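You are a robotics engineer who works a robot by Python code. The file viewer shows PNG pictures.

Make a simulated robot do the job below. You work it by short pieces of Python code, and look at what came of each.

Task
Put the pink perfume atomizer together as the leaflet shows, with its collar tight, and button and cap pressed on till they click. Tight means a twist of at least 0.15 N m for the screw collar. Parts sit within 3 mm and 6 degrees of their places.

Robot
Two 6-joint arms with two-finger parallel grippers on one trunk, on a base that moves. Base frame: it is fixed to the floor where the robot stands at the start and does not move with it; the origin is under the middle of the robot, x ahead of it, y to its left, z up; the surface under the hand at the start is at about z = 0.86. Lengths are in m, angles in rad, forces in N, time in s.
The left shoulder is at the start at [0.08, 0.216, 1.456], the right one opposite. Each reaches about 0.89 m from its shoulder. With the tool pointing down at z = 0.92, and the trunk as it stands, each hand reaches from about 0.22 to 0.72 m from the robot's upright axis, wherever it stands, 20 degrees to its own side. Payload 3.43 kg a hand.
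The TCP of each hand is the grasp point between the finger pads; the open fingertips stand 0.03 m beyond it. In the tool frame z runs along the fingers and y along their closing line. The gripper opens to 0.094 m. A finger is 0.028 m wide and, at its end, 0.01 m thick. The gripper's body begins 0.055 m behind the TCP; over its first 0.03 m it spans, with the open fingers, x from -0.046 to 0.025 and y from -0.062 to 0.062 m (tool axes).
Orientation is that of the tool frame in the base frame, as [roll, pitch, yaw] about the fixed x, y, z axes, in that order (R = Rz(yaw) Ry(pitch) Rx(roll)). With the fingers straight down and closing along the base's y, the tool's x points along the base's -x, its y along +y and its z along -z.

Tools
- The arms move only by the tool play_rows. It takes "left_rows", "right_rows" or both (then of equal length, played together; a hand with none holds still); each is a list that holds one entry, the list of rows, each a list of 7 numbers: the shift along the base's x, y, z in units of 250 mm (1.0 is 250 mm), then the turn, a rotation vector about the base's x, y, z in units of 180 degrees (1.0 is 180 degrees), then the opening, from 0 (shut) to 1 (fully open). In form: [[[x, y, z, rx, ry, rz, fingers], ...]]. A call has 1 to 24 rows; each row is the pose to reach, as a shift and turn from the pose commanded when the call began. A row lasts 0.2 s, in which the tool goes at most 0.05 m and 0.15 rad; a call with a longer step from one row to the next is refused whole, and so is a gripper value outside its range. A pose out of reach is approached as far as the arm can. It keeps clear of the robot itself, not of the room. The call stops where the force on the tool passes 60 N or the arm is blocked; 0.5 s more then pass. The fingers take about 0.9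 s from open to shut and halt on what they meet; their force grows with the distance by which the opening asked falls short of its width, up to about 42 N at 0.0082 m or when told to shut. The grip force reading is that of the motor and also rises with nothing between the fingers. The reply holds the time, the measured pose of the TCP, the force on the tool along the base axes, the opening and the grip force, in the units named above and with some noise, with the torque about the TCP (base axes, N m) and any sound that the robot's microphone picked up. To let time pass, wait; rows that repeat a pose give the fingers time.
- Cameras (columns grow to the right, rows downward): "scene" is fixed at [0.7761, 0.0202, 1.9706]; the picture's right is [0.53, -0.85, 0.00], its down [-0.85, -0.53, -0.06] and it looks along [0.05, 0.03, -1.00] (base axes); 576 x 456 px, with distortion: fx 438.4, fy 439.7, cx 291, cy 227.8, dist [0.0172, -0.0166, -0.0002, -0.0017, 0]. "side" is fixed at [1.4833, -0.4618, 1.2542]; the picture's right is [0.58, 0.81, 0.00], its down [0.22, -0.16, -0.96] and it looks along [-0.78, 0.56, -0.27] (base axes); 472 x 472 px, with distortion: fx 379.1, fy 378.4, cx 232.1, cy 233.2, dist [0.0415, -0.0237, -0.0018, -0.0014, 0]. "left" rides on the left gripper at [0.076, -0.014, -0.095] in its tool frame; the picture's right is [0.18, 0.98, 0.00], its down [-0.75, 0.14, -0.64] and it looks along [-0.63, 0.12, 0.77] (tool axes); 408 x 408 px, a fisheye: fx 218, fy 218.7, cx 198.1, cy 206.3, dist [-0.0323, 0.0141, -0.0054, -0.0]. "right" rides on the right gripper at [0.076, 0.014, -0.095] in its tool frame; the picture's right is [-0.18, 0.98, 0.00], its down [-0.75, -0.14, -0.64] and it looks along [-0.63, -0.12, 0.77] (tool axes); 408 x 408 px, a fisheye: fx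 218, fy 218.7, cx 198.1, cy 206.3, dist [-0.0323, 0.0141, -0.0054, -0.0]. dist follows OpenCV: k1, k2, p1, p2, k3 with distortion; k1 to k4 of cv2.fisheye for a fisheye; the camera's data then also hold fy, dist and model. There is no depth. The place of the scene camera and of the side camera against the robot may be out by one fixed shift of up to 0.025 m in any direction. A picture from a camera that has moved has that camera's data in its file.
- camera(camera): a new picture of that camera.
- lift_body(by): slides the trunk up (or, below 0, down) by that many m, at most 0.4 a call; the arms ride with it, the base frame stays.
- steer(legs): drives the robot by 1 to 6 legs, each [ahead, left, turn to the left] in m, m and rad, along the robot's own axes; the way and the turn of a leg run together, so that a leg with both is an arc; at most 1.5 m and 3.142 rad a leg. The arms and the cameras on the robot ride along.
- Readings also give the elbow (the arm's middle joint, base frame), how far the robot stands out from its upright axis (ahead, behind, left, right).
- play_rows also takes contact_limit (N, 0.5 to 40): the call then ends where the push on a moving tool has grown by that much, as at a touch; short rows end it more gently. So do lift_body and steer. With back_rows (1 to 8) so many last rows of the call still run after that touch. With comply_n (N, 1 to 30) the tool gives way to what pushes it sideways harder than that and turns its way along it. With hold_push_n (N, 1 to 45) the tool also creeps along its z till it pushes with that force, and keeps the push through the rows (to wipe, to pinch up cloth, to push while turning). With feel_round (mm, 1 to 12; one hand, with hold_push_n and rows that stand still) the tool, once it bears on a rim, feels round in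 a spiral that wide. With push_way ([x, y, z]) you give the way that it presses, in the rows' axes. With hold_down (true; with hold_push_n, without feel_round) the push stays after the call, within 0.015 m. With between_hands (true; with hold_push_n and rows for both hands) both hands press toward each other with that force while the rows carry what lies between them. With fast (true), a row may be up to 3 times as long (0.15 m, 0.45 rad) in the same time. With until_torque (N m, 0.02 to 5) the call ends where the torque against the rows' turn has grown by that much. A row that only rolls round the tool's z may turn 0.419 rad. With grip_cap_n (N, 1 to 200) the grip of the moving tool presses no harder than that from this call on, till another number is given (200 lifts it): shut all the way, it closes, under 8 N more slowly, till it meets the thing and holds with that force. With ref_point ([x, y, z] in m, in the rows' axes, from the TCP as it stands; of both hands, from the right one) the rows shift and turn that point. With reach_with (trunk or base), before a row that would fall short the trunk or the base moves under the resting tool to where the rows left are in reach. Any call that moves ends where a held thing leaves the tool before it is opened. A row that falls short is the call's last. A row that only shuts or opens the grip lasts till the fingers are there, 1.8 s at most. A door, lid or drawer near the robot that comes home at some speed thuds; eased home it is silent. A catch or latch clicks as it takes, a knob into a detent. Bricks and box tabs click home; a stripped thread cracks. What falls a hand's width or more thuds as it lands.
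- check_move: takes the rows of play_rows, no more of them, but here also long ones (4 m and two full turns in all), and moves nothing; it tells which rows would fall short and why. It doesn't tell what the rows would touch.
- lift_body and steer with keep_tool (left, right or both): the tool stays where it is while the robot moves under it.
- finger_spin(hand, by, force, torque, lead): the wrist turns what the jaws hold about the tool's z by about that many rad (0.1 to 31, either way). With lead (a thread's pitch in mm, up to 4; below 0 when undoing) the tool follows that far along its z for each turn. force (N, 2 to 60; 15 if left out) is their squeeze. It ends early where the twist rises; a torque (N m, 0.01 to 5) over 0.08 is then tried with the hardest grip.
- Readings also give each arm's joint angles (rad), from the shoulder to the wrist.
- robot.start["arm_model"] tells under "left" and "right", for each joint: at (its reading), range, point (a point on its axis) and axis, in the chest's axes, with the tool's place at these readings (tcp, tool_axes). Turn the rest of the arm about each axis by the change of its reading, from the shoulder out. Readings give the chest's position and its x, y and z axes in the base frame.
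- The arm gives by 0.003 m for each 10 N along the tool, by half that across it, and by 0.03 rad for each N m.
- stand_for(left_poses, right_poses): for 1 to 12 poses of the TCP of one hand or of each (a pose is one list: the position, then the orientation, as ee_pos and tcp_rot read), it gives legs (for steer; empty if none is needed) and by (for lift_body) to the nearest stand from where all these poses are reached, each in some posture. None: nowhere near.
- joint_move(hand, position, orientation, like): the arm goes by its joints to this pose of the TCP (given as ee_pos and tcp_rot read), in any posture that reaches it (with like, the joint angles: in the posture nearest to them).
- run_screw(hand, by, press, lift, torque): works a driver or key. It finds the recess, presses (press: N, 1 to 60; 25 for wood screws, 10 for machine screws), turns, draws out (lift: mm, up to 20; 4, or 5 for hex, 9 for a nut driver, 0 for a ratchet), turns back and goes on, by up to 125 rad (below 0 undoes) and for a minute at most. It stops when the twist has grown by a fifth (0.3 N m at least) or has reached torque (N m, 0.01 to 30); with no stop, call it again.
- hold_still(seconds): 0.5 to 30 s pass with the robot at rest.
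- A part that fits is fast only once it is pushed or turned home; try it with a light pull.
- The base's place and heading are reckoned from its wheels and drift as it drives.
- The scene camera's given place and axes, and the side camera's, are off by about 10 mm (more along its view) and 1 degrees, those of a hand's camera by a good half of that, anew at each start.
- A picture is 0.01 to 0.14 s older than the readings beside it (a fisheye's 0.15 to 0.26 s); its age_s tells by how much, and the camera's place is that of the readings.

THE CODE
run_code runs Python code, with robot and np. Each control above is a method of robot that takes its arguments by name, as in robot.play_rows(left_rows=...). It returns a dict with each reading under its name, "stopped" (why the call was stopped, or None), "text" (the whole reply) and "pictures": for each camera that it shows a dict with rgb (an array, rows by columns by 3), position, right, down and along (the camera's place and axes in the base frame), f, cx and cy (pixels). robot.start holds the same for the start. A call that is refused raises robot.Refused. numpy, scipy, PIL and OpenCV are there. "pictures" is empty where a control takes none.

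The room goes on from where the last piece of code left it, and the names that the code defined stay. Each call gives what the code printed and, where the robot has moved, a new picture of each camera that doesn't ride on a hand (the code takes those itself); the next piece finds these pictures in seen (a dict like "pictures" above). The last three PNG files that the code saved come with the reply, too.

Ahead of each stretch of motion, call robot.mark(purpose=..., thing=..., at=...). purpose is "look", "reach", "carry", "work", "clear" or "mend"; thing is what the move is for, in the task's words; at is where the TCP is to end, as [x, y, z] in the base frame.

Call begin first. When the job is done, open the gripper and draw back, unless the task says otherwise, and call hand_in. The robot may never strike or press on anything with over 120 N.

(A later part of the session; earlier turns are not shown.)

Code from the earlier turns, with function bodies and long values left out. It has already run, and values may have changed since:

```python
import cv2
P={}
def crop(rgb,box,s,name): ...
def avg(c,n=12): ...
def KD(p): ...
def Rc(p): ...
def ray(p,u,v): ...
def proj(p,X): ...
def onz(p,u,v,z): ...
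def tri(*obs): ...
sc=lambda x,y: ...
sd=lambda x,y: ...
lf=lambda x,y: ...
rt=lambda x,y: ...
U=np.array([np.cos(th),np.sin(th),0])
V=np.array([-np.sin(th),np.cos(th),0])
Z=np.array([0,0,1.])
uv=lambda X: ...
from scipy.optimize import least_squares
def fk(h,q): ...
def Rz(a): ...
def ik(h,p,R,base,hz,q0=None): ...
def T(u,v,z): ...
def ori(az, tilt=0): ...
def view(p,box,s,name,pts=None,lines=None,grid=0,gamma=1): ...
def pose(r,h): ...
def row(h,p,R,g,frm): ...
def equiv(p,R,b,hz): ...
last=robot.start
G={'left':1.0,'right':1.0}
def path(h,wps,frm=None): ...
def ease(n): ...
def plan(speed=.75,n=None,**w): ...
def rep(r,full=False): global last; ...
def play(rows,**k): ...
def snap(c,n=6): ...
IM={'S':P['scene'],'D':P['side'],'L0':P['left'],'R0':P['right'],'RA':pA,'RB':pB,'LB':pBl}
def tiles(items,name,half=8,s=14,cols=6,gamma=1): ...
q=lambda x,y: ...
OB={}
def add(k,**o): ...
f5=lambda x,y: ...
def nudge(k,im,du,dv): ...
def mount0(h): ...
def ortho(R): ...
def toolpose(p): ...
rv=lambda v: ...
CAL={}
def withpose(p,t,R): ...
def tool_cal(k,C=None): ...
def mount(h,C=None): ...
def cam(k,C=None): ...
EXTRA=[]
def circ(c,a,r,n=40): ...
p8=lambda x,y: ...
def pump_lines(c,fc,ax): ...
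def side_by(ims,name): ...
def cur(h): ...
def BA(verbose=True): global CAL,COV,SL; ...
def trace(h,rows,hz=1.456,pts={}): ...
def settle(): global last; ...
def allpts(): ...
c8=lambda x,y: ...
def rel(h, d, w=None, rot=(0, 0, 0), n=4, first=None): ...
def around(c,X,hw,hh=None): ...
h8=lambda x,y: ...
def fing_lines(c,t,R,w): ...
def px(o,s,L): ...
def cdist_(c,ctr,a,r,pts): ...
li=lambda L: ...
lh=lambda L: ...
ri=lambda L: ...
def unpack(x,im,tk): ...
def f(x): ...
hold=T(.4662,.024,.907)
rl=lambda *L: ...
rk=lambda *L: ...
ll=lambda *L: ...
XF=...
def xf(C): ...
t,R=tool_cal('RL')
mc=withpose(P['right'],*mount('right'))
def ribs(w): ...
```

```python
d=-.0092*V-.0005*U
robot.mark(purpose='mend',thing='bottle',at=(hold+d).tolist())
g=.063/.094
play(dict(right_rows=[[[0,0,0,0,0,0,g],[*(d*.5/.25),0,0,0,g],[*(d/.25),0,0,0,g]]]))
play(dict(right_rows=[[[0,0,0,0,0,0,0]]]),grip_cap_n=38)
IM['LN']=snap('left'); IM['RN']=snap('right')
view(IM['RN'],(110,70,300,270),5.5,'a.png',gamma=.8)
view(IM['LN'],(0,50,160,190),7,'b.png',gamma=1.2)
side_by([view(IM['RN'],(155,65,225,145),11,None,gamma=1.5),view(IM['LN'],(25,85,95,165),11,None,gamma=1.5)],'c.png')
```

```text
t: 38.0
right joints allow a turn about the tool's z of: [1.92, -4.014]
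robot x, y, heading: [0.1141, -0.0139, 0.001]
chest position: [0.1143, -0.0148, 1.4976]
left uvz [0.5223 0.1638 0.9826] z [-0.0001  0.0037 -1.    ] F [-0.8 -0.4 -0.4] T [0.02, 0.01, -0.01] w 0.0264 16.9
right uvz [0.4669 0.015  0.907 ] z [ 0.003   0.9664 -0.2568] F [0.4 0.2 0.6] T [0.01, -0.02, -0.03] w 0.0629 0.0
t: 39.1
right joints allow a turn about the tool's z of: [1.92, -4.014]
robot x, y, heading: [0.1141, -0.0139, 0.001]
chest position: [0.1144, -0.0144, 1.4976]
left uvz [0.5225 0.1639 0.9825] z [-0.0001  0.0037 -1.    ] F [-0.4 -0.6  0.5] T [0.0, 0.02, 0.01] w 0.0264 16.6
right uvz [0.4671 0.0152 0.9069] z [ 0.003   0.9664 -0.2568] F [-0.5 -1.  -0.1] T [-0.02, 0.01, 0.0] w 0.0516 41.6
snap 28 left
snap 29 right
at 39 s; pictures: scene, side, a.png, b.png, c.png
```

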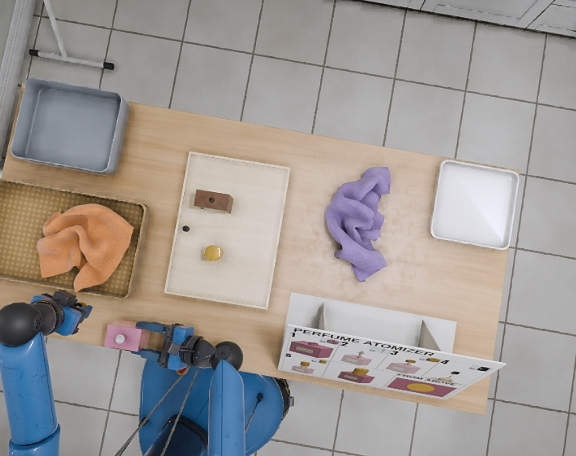

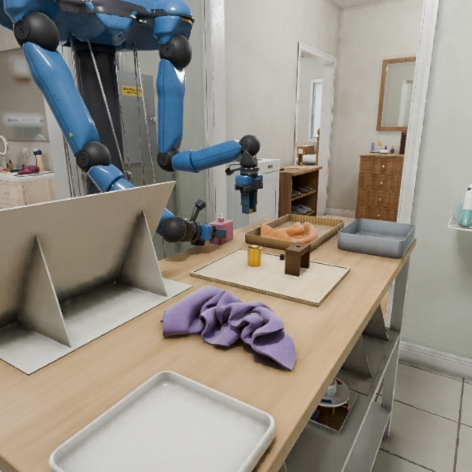

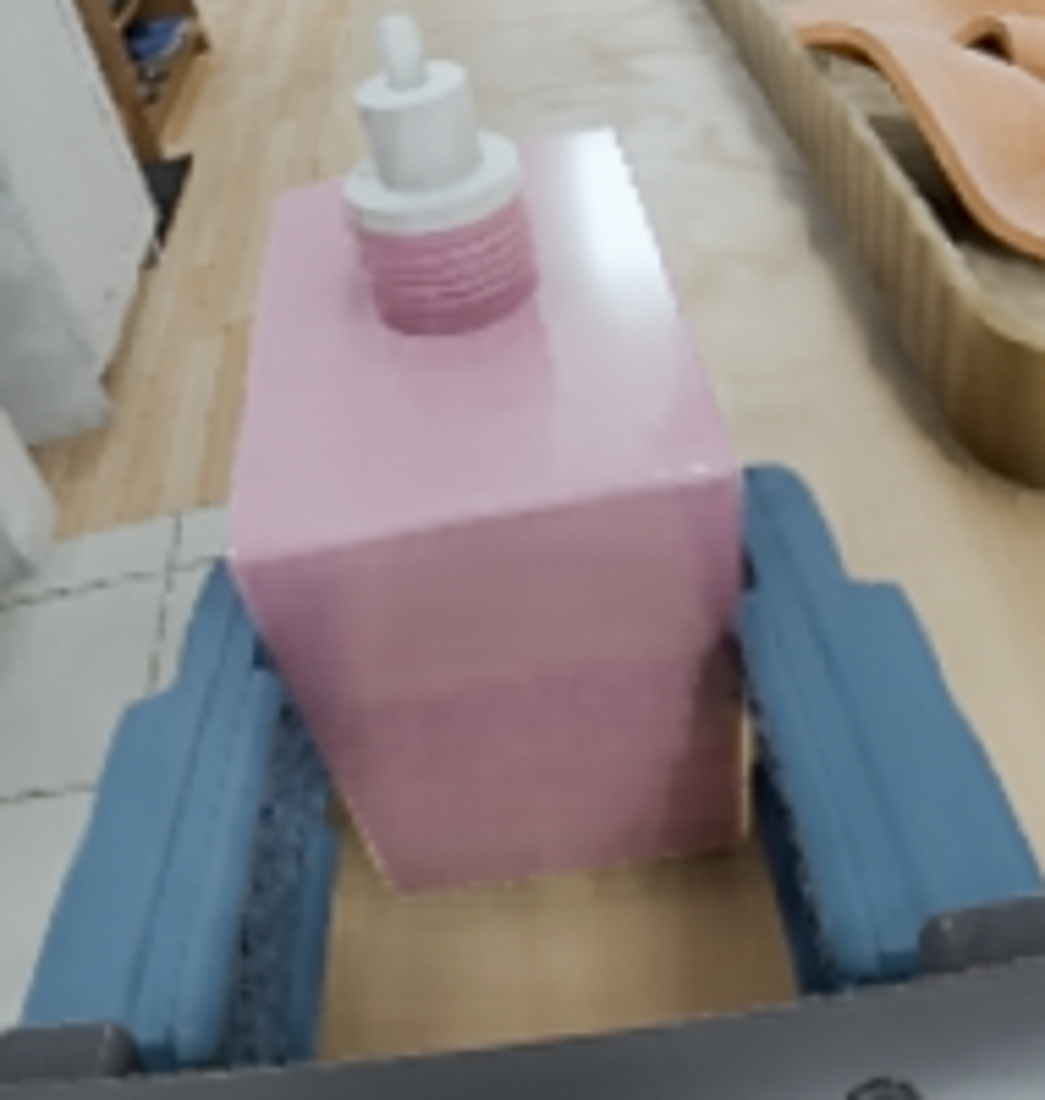

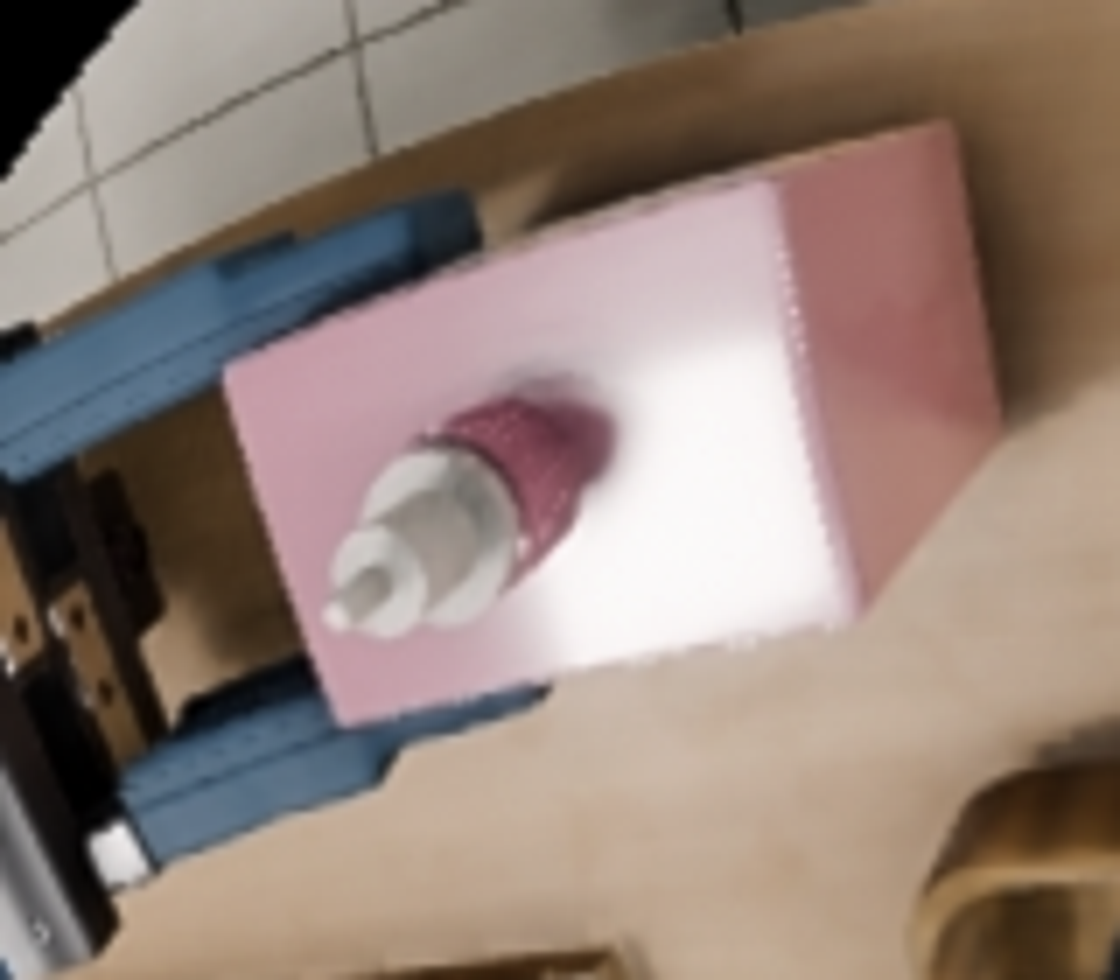

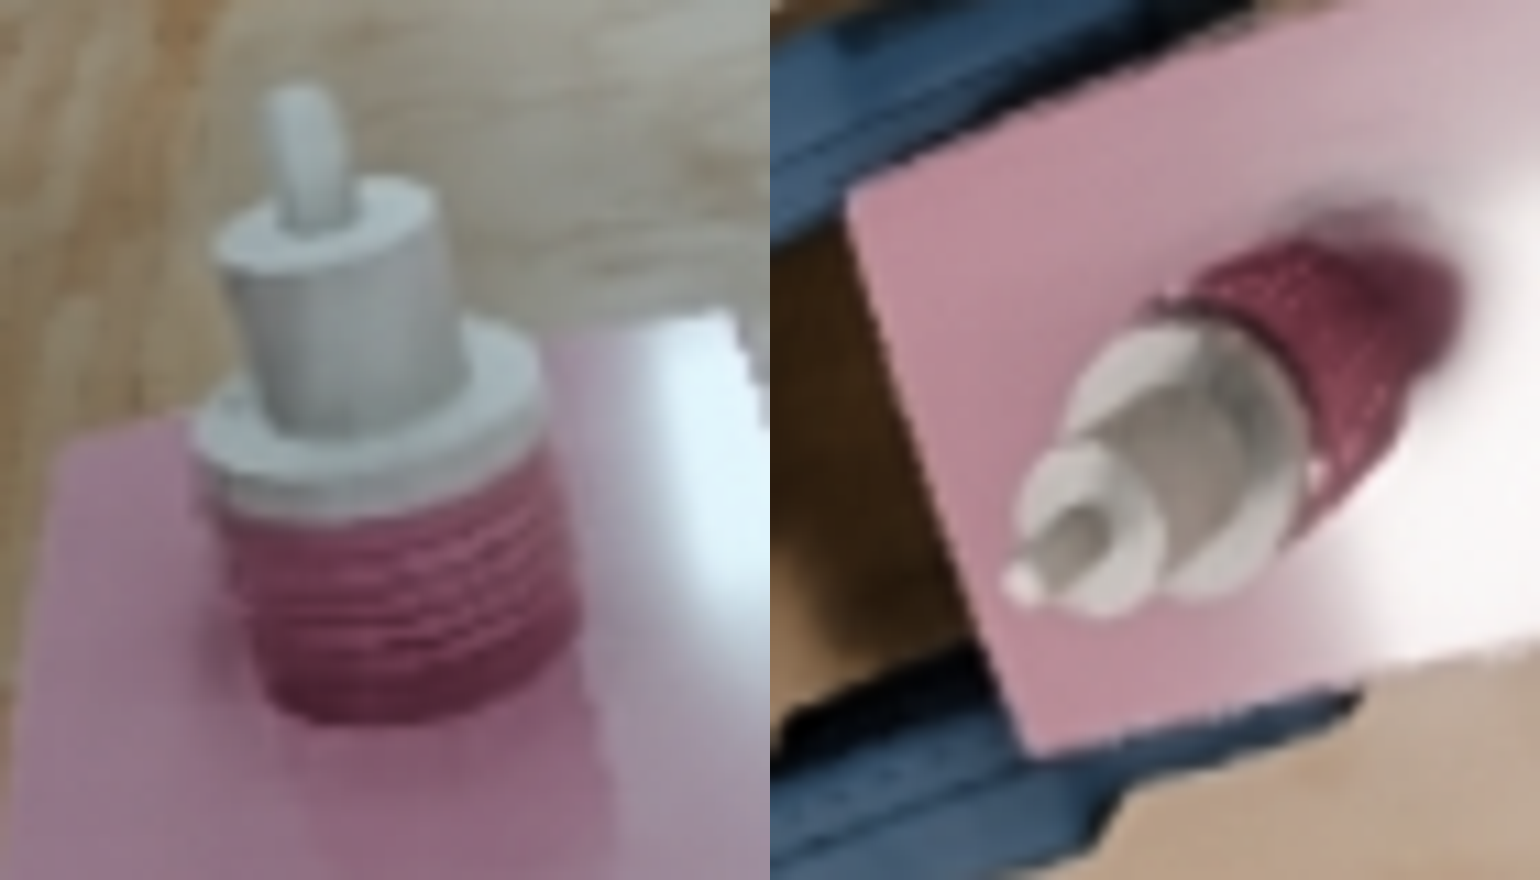

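```python
rn=lambda *L:tuple(px((155,65),11,L)); ln=lambda x,y:tuple(px((25,85),11,(x-770,y))); rn2=lambda *L:tuple(px((110,70),5.5,L)); ln2=lambda *L:tuple(px((0,50),7,L))
add('stem',RN=rn(297,100),LN=ln(1022,586)); add('ub',RN=rn(325,222),LN=ln(1090,530))
add('c1',RN=rn2(226,563),LN=ln2(222,371)); add('c2',RN=rn2(741,473),LN=ln2(341,729)); add('c3',RN=rn2(612,127),LN=ln2(858,624)); add('c4',RN=rn2(274,194),LN=ln2(778,177))
add('trayNL',LN=OB['trayNL']['LL'])
import io,contextlib
def qBA(keys):
    with contextlib.redirect_stdout(io.StringIO()) as o: BA()
    print('\n'.join(l for l in o.getvalue().split('\n') if '(' in l or l.split(' ')[0] in keys))
qBA(['Xstem','Xub','Xc1','Xc2','Xc3','Xc4','left','Xcollar'])
ctr=np.mean([CAL['Xc%d'%i] for i in(1,2,3,4)],0); print('bottle centre',uv(ctr))
ml=withpose(P['left'],*mount('left'))
t,R=tool_cal('LG'); ct_=R.T@(CAL['Xcollar']-t); print('collar in tool',ct_)
ct_[1]=0
side_by([view(IM['LN'],(178,155,232,215),14,None,lines=[proj(ml,circ(ct_+d*Z,Z,r)) for d,r in[(0,.0141),(0,.0065),(.0175,.0141)]],gamma=.8),view(IM['LN'],(178,155,232,215),14,None,gamma=.8)],'a.png')
tgt=np.r_[(CAL['Xub'][:2]*.7+ctr[:2]*.3),1.006]
rows=plan(speed=.7,left=[(T(.492,.10,1.008),ori(25),None),(tgt,ori(45),None)])
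ck=robot.check_move(**rows)['text']; print(ck); assert 'every row' in ck
robot.mark(purpose='carry',thing='collar',at=(tgt-.037*Z).tolist())
play(rows); settle()
IM['LO']=snap('left'); IM['RO']=snap('right')
PT=np.array([CAL['X'+k] for k in['stem','ub','c1','c2','c3','c4']])
view(cam('LO'),(120,70,290,240),6.5,'b.png',pts=proj(cam('LO'),PT),gamma=.8)
t,R=tool_cal('LO'); c=cam('RO')
view(c,(120,0,250,150),7.5,'c.png',pts=proj(c,PT),lines=[proj(c,circ(t+R@(ct_+d*Z),Z,r)) for d,r in[(0,.0141),(0,.0065),(.0175,.0141)]],gamma=.8)
```

```text
D captop(0.1,1.1) trayNL(-0.7,-0.1)
L0 b3low(0.2,-0.7)
LE captop(1.1,-0.4) st2(1.1,-0.0)
LL trayNL(0.3,0.6)
RK b3(-0.7,0.2)
S b2low(0.6,-0.1) leafc(-0.7,0.3)
left [ 7.5 -4.3 -4.6  4.8 -9.2 -5.6] [0.5 0.4 0.7 2.4 2.3 1.8]
Xcollar [ 0.8718 -0.0894  0.8852] [0.7 0.7 0.9]
Xstem [0.4679 0.0651 0.9677] [0.5 0.7 0.6]
Xub [0.4676 0.0656 0.96  ] [0.5 0.7 0.6]
Xc1 [0.4419 0.0263 0.931 ] [0.5 0.6 0.7]
Xc2 [0.4931 0.0263 0.9309] [0.5 0.7 0.7]
Xc3 [0.4918 0.1047 0.9318] [0.5 0.6 0.7]
Xc4 [0.441  0.1057 0.9312] [0.6 0.6 0.7]
bottle centre [0.4669 0.0657 0.9312]
collar in tool [ 0.0003 -0.0009  0.0144]
every row is in reach
t: 41.9
left joints allow a turn about the tool's z of: [4.014, -1.92]
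robot x, y, heading: [0.1141, -0.0139, 0.001]
chest position: [0.1143, -0.0145, 1.4976]
left uvz [0.4686 0.0661 1.0062] z [-0.0003 -0.0011 -1.    ] F [-1.5  0.4 -0.5] T [-0.01, 0.01, -0.04] w 0.0264 16.3
right uvz [0.4672 0.0154 0.907 ] z [ 0.0029  0.9659 -0.2588] F [ 0.1 -0.4 -0.7] T [-0.07, -0.05, 0.04] w 0.0516 42.0
snap 30 left
snap 31 right
at 42 s; pictures: scene, side, a.png, b.png, c.png
```

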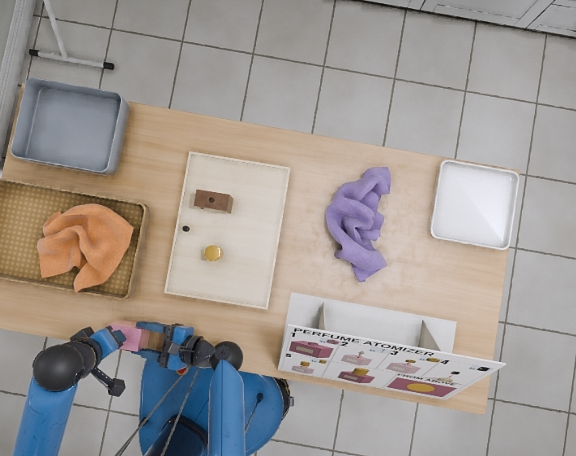

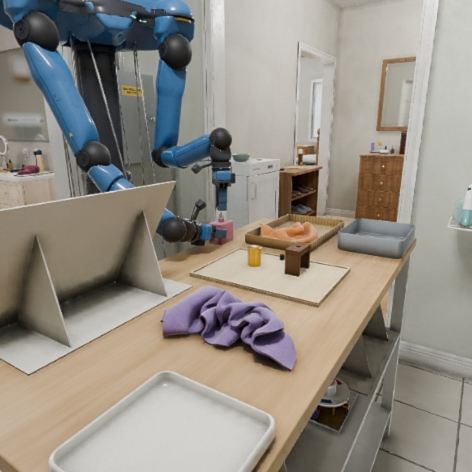

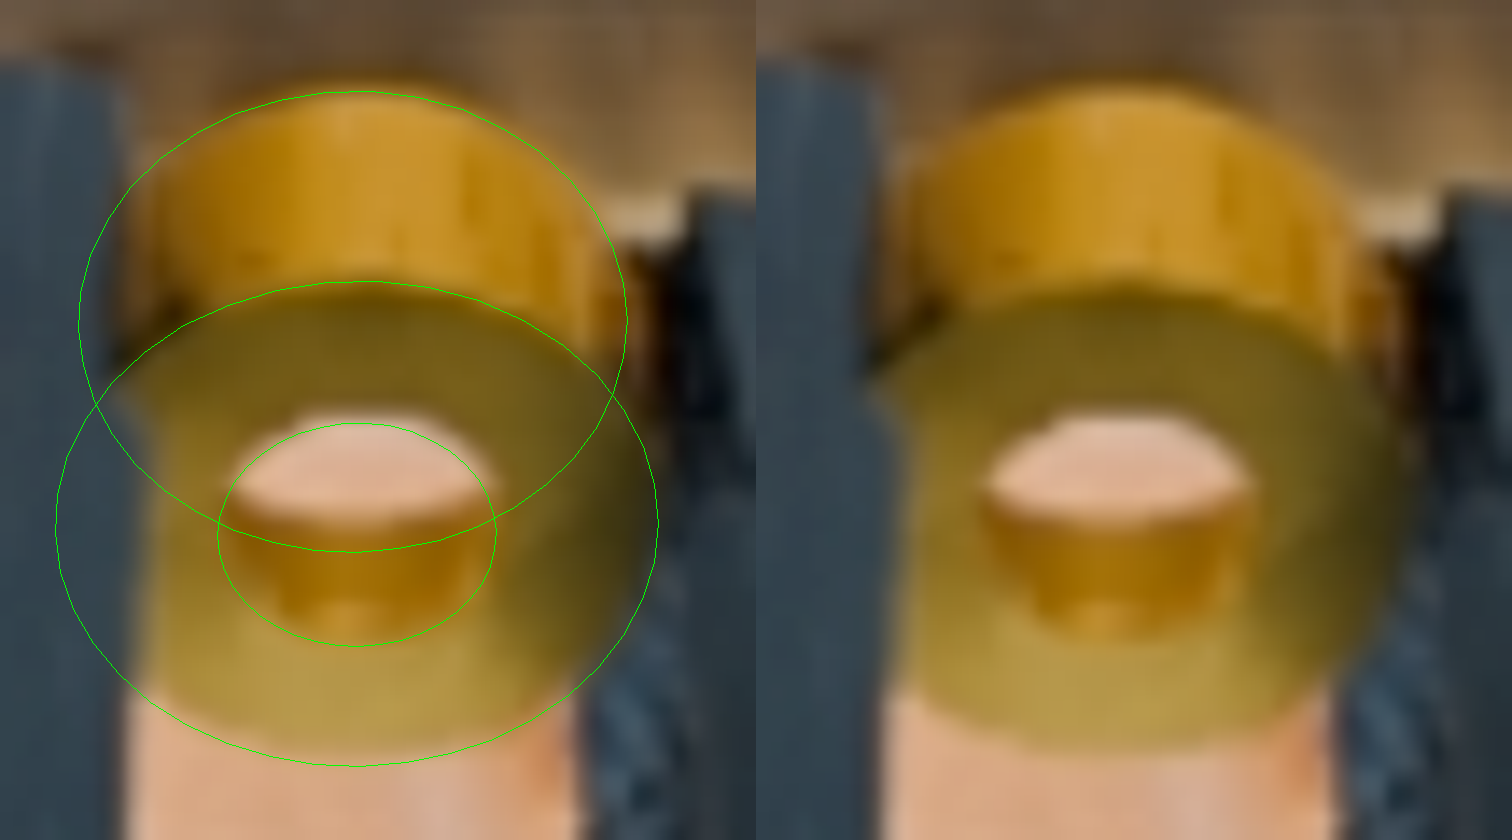

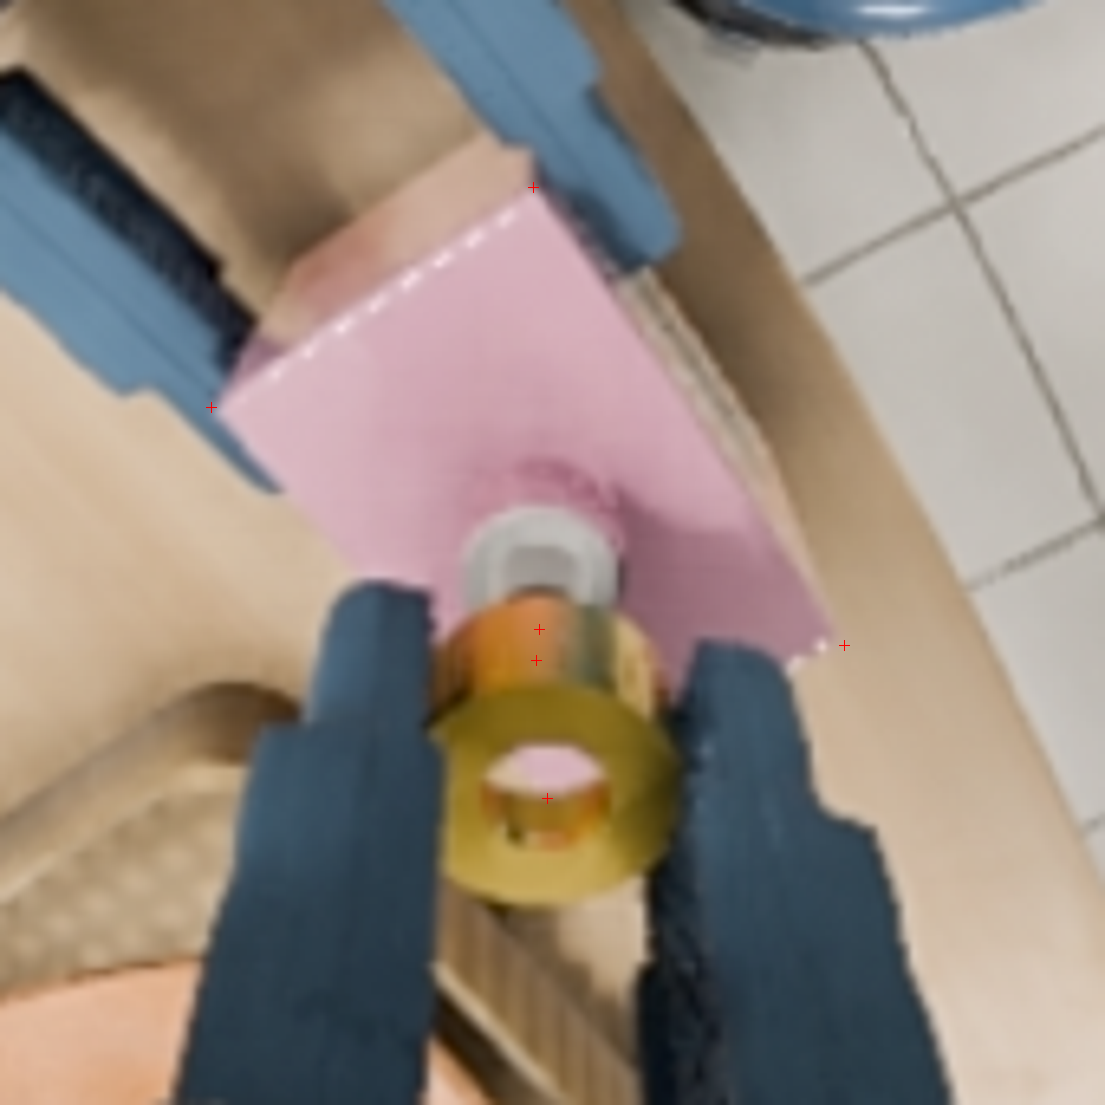

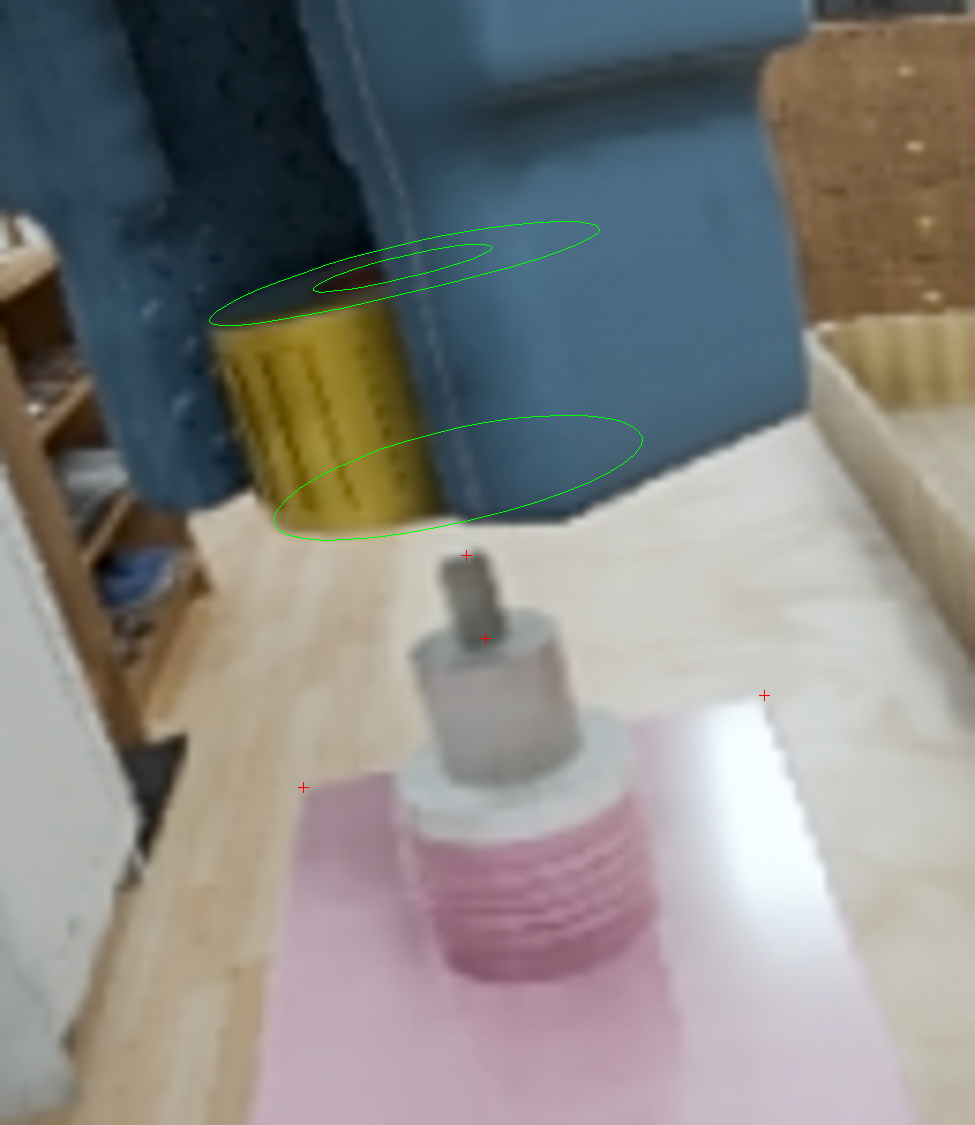

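```python
lo=lambda *L:tuple(px((120,70),6.5,L))
add('c1',LO=lo(535,188),RO=OB['c1']['RN']); add('c2',LO=lo(212,407),RO=OB['c2']['RN']); add('c4',LO=lo(841,644),RO=OB['c4']['RN']); add('c3',RO=OB['c3']['RN']); add('ub',RO=OB['ub']['RN']); add('stem',RO=OB['stem']['RN'])
g1=cv2.cvtColor(IM['RN']['rgb'],cv2.COLOR_RGB2GRAY)[110:240,140:260].astype(np.float32); g2=cv2.cvtColor(IM['RO']['rgb'],cv2.COLOR_RGB2GRAY)[110:240,140:260].astype(np.float32); print('right cam shift',cv2.phaseCorrelate(g1,g2))
qBA(['Xstem','Xub','Xc1','Xc2','Xc3','Xc4','left','imLO','imRO'])
t,R=tool_cal('LO'); cl_=cam('LO'); cr_=cam('RO'); ctr=np.mean([CAL['Xc%d'%i] for i in(1,2,3,4)],0)
a14=lambda L:px((178,155),14,np.array(L)-[756,0]); ro=lambda L:px((120,0),7.5,L)
def fcol(x):
    c0=t+R@x[:3]; a=R@np.array([x[6],x[7],1]); 
    return np.r_[cdist_(cl_,c0,a,x[3],a14([(1120,285),(960,318),(1290,328),(1415,500),(1325,688),(1120,757),(915,705)])),
      cdist_(cl_,c0,a,x[4],a14([(1118,412),(1030,440),(990,482),(1205,432),(1253,485),(1120,642),(1040,618),(1210,612)])),
      cdist_(cl_,c0+x[5]*a,a,x[3],a14([(1110,80),(960,125),(1270,130),(1345,205)])),
      cdist_(cr_,c0,a,x[3],ro([(212,325),(260,322),(320,310),(380,297)])),cdist_(cr_,c0+x[5]*a,a,x[3],ro([(272,512),(320,531),(380,527),(435,517)])),x[6:8]/.02]
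s=least_squares(fcol,np.r_[ct_,.014,.0065,.017,0,0],x_scale=.001); print('collar',s.x,np.abs(s.fun).max()); col=s.x
ffl=least_squares(lambda x:np.r_[cdist_(cl_,x[:3],Z,x[3],px((120,70),6.5,[(463,570),(485,528),(540,508),(595,530),(618,580)])),cdist_(cr_,x[:3],Z,x[3],ro([(395,783),(430,810),(500,812),(580,790),(634,740),(600,710)]))],np.r_[CAL['Xub']-.0107*Z,.0096],x_scale=.001); print(ffl.x[3],ffl.fun.round(1))
for k,X in[('ub',CAL['Xub']),('stem',CAL['Xstem']),('flange',ffl.x[:3]),('bottle',ctr)]: print(k,uv(X),'minus collar bottom',uv(X-(t+R@(col[:3]+col[5]*Z))))
```

```text
right cam shift ((0.009456289233995108, 0.4484521478196086), 0.9123143981415548)
D captop(0.1,1.1) trayNL(-0.7,-0.1)
L0 b3low(0.3,-0.7)
LE captop(1.0,-0.4) st2(1.1,-0.0)
LL trayNL(0.3,0.5)
RK b3(-0.7,0.2)
S b2low(0.6,-0.1) leafc(-0.7,0.3)
left [ 7.5 -4.4 -4.5  4.3 -9.2 -6. ] [0.5 0.4 0.6 2.3 2.2 1.7]
imLO [-0.   0.   0.1  0.   0.   0.2] 
imRO [ 0.1  0.   0.   0.1 -0.1 -0.5] 
Xstem [0.4678 0.0651 0.9677] [0.4 0.6 0.5]
Xub [0.4676 0.0656 0.96  ] [0.4 0.6 0.5]
Xc1 [0.4418 0.0264 0.9309] [0.4 0.5 0.6]
Xc2 [0.493  0.0264 0.9309] [0.4 0.5 0.6]
Xc3 [0.4917 0.1046 0.9318] [0.4 0.6 0.6]
Xc4 [0.4409 0.1056 0.9312] [0.5 0.6 0.6]
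collar [ 0.0007  0.0001  0.0144  0.0139  0.0066  0.017   0.0043 -0.0086] 0.8319106671354594
0.00993683847197373 [-0.5  0.2  0.6  0.3  0.1 -0.3 -0.5 -0.3  0.   0.4 -0.2]
ub [0.4676 0.0656 0.96  ] minus collar bottom [-0.0005 -0.0012 -0.015 ]
stem [0.4678 0.0651 0.9677] minus collar bottom [-0.0003 -0.0017 -0.0073]
flange [0.4675 0.0653 0.949 ] minus collar bottom [-0.0006 -0.0014 -0.026 ]
bottle [0.4668 0.0657 0.9312] minus collar bottom [-0.0013 -0.001  -0.0438]
at 42 s; pictures: none, as the robot has not moved
```

```python
corr=-.0007*U-.0012*V
ds=[.002,.006,.011,.016,.020,.023,.0255,.028,.030,.032,.034,.036,.038]
rows=[[*((corr*min(1,(i+1)/2)-d*Z)/.25),0,0,0,0] for i,d in enumerate(ds)]
play(dict(left_rows=[rows]),contact_limit=4)
def look(tag,g=.8):
    IM['L'+tag]=snap('left'); IM['R'+tag]=snap('right')
    side_by([view(IM['R'+tag],(135,40,245,160),7.5,None,gamma=g),view(IM['L'+tag],(155,120,255,240),7.5,None,gamma=g)],'a.png')
look('P')
```

```text
t: 45.5
left joints allow a turn about the tool's z of: [4.014, -1.92]
robot x, y, heading: [0.1141, -0.0139, 0.001]
chest position: [0.114, -0.0148, 1.4976]
stopped in row 13 (left hand): the force on the tool changed by as much as was asked; the commanded pose now lies on the row's line, as far along as the tool got
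left uvz [0.4684 0.0644 0.9731] z [ 0.0011  0.0003 -1.    ] F [ 0.3 -0.5  1. ] T [0.01, 0.05, 0.02] w 0.0264 16.2
right uvz [0.4674 0.0151 0.9068] z [ 0.003   0.9664 -0.2568] F [-0.6  0.2  0.2] T [0.01, 0.08, 0.03] w 0.0516 42.1
snap 32 left
snap 33 right
at 45 s; pictures: scene, side, a.png
```

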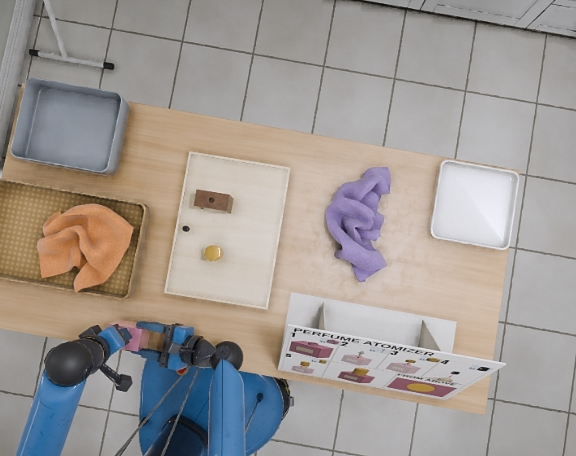

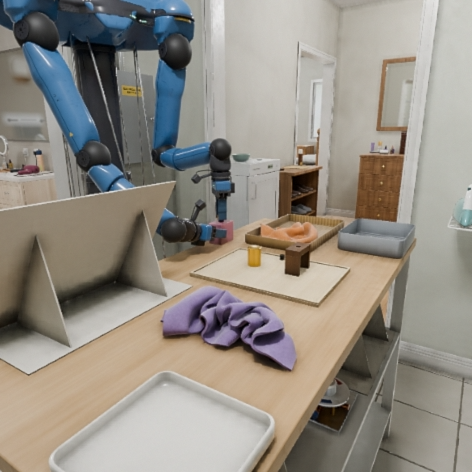

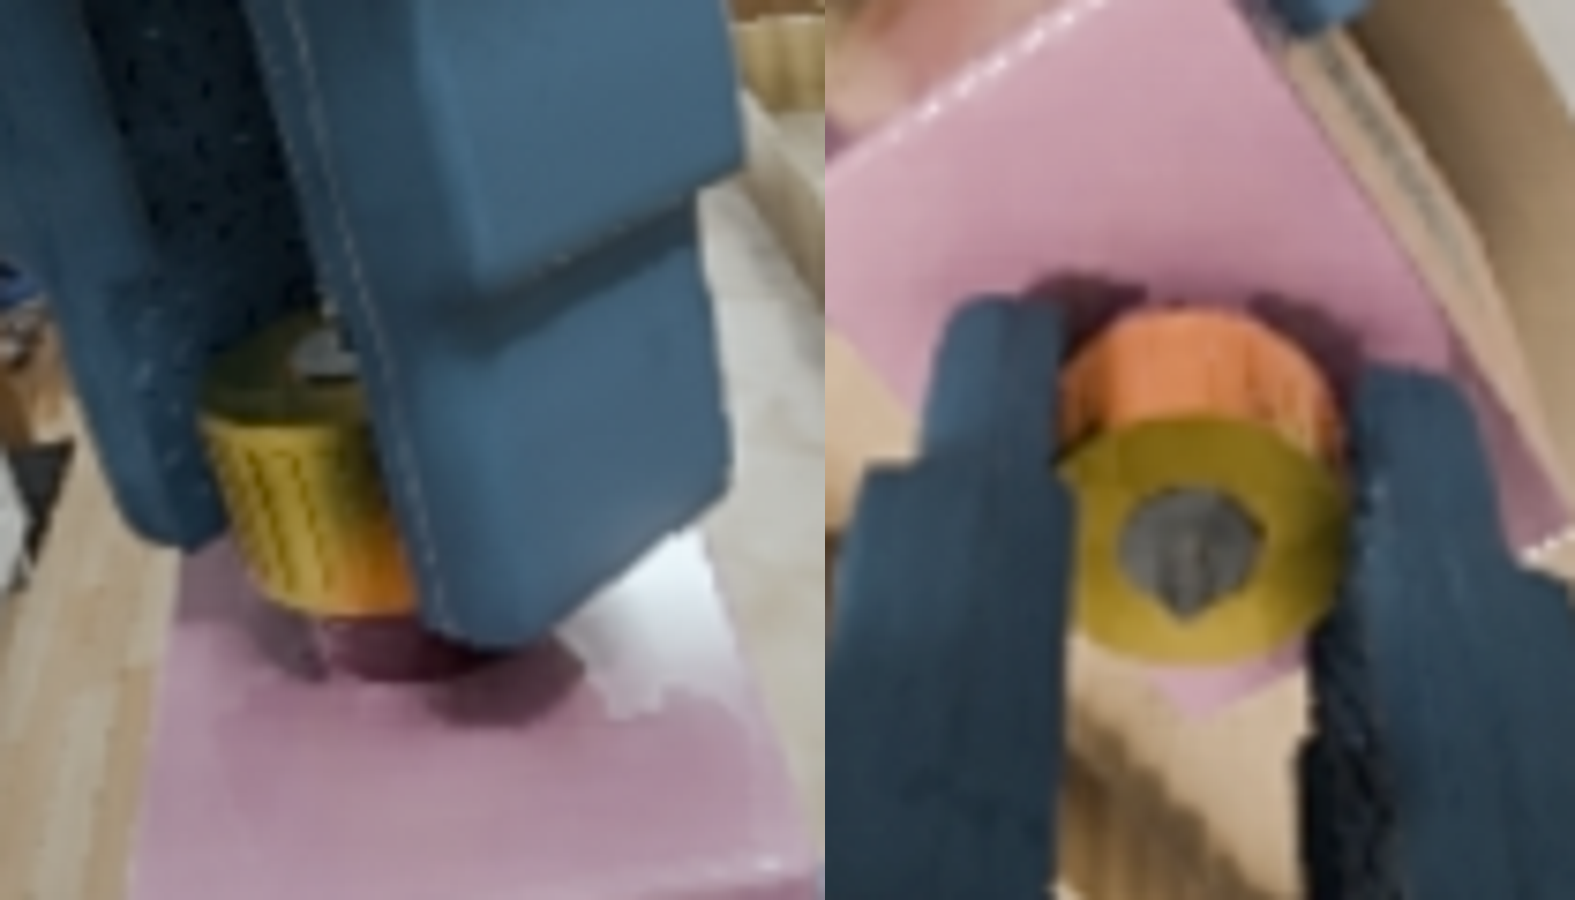

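```python
p0=pose(last,'left')[0]
robot.mark(purpose='work',thing='collar',at=(p0-.003*Z).tolist())
ang=ease(17)*3.75
rows=dict(left_rows=[[[0,0,0,0,0,-a/np.pi,0] for a in ang]])
ck=robot.check_move(**rows)['text']; print(ck); assert 'every row' in ck
play(rows,hold_push_n=5,until_torque=.15)
print(last['left_tcp_rot'],last['left_joint angles'])
look('Q')
```

```text
every row is in reach
t: 49.3
left joints allow a turn about the tool's z of: [0.175, -5.76]
robot x, y, heading: [0.1141, -0.0139, 0.001]
chest position: [0.1134, -0.0147, 1.4988]
left uvz [0.4663 0.0635 0.9719] z [-0.0019 -0.0007 -1.    ] F [-1.9 -3.6  2.2] T [-0.01, 0.02, 0.03] w 0.0264 16.5
right uvz [0.4673 0.0152 0.9068] z [ 0.0059  0.9664 -0.2568] F [1.6 1.4 0.2] T [-0.02, -0.01, -0.06] w 0.0516 42.0
[-3.142, 0.002, 0.559] [0.166, -0.384, 0.0, 2.161, 0.0, -1.778, -2.749]
snap 34 left
snap 35 right
at 49 s; pictures: scene, side, a.png
```

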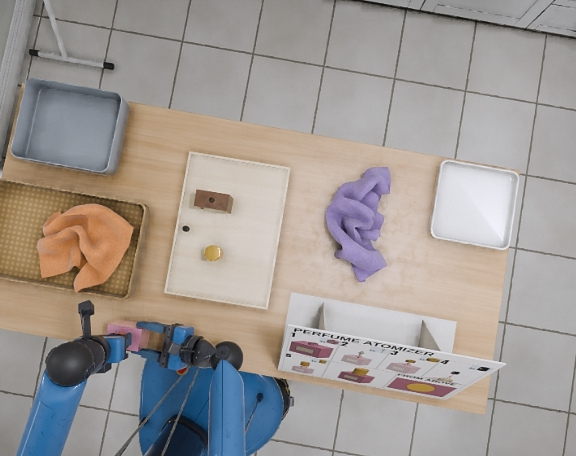

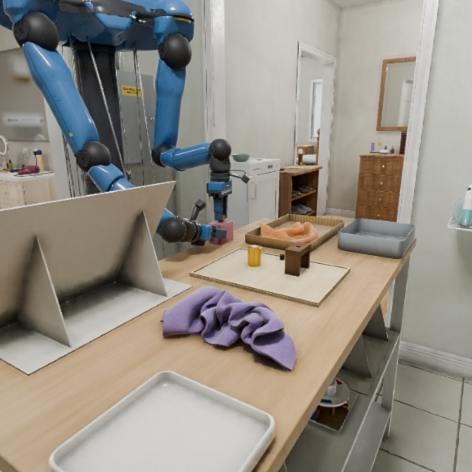

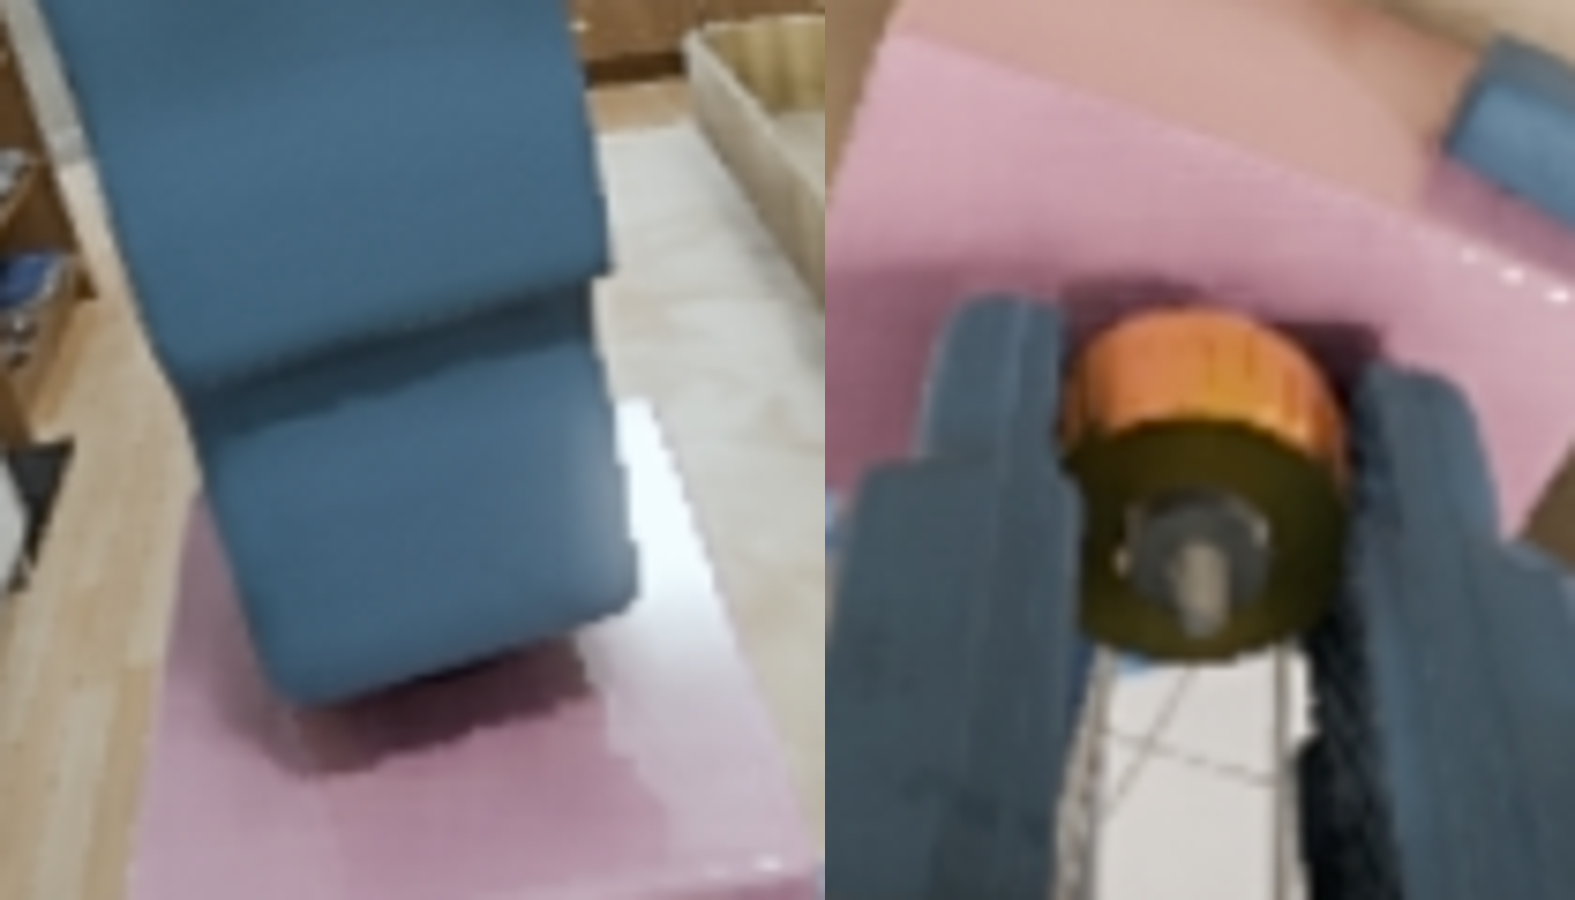

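```python
r=rep(robot.finger_spin(hand='left',by=12,force=18,torque=.22,lead=2.5))
G['left']=last['left_grip_width']/.094
print(last['left_tcp_rot'],last['left_joint angles'],[ (k,v) for k,v in r.items() if not k.startswith(('left','right','chest','text','pictures'))])
look('R')
```

```text
t: 80.7
robot x, y, heading: [0.1141, -0.0139, 0.001]
chest position: [0.1137, -0.0151, 1.4986]
fingers rolled: 12.008
strokes: 5
left uvz [0.4672 0.0655 0.9653] z [ 0.0101 -0.0038 -0.9999] F [-0.  -0.5 -0.1] T [0.03, 0.0, -0.03] w 0.0417 0.1
right uvz [0.4672 0.015  0.9065] z [ 0.0041  0.9675 -0.253 ] F [0.9 0.2 1.5] T [-0.09, -0.09, -0.02] w 0.0516 41.8
[3.132, -0.005, 1.121] [0.169, -0.391, 0.0, 2.149, 0.002, -1.747, -2.189] [('stopped', None), ('t', 80.7), ('trunk travel left (down, up)', [-0.829, 0.011]), ('robot x, y, heading', [0.1141, -0.0139, 0.001]), ('stands out', [0.448, 0.379, 0.353, 0.32]), ('fingers rolled', 12.008), ('strokes', 5)]
snap 36 left
snap 37 right
at 81 s; pictures: scene, side, a.png
```

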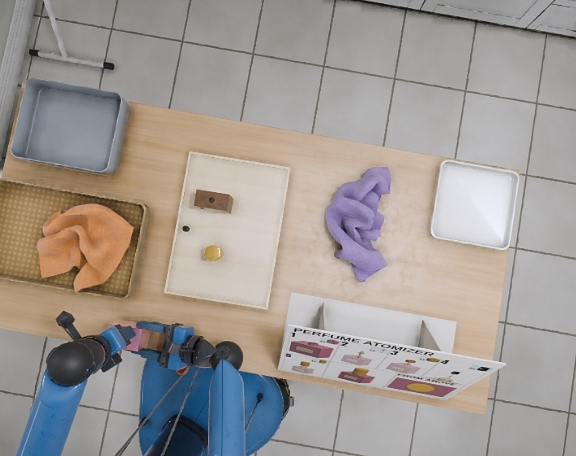

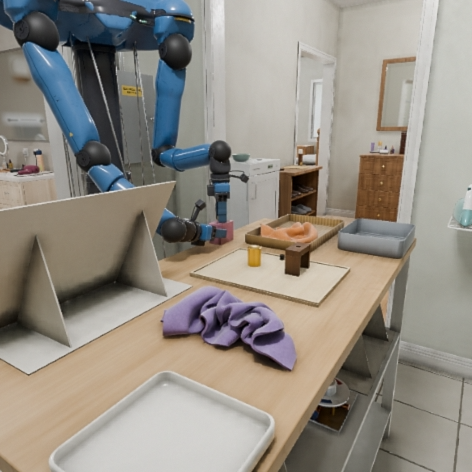

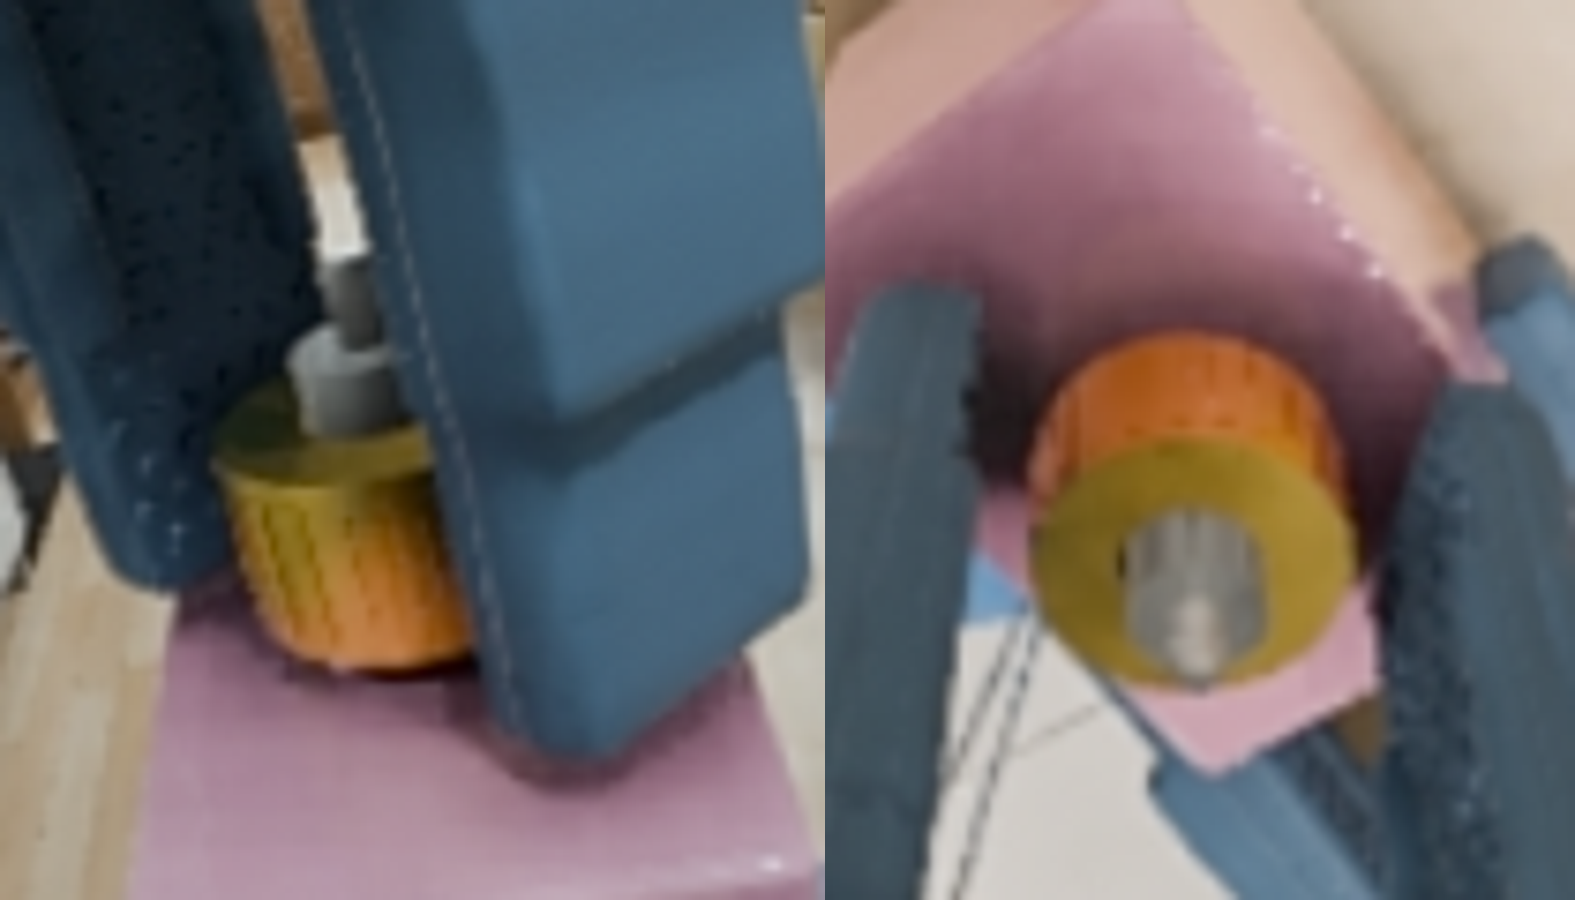

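```python
print(last['text'])
c=cam('RR'); rr=lambda L:px((135,40),7.5,L); lr=lambda L:px((155,120),7.5,np.array(L)-[825,0]); cl_=cam('LR')
s=least_squares(lambda x:np.r_[cdist_(c,x[:3],Z,.0139,rr([(213,450),(250,478),(330,485),(420,472),(270,388)])),cdist_(c,x[:3]-.017*Z,Z,.0139,rr([(270,640),(330,665),(400,668),(465,650)])),cdist_(cl_,x[:3],Z,.0139,lr([(1030,560),(1195,437),(1358,560),(1190,690),(1080,470),(1310,470)]))],T(.467,.066,.953),x_scale=.001); print(uv(s.x),s.fun.round(1))
print('was',uv(tool_cal('LP')[0]+tool_cal('LP')[1]@col[:3]),uv(tool_cal('LQ')[0]+tool_cal('LQ')[1]@col[:3]))
t,R=tool_cal('LR'); print('in tool',R.T@(s.x-t))
view(c,(0,0,408,408),2.5,'b.png')
```

```text
t: 80.7
left_ee_pos: [0.4078, 0.2372, 0.9653]
left_tcp_rot: [3.132, -0.005, 1.121]
left_force: [0.2, -0.5, -0.1]
left_mean force: [-0.01, -0.47, 0.35]
left_torque: [0.03, 0.0, -0.03]
left_grip_width: 0.0417
left_grip_force: 0.1
left_joint angles: [0.169, -0.391, 0.0, 2.149, 0.002, -1.747, -2.189]
left_elbow: [0.0907, 0.181, 1.1496]
right_ee_pos: [0.4269, 0.1904, 0.9065]
right_tcp_rot: [-3.129, -1.315, 1.941]
right_force: [0.8, 0.5, 1.5]
right_mean force: [0.37, 0.57, 1.47]
right_torque: [-0.09, -0.09, -0.02]
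right_grip_width: 0.0516
right_grip_force: 41.8
right_joint angles: [-0.656, 0.295, 0.0, 0.703, 1.491, -1.206, 1.052]
right_elbow: [0.3051, -0.1452, 1.1639]
trunk travel left (down, up): [-0.829, 0.011]
robot x, y, heading: [0.1141, -0.0139, 0.001]
stands out: [0.448, 0.379, 0.353, 0.32]
chest position: [0.1137, -0.0151, 1.4986]
chest axes: [[1.0, -0.0011, -0.0001], [0.0011, 1.0, -0.0001], [0.0001, 0.0001, 1.0]]
fingers rolled: 12.008
strokes: 5
[0.4672 0.0648 0.954 ] [-0.2 -0.6 -0.3  0.2 -0.7  0.7  0.1  0.2 -0.4  0.4 -0.4  0.4 -0.1  0.3  0.2]
was [0.4675 0.0648 0.9584] [0.4661 0.064  0.9572]
in tool [-0.0001  0.0005  0.0122]
at 81 s; pictures: b.png
```

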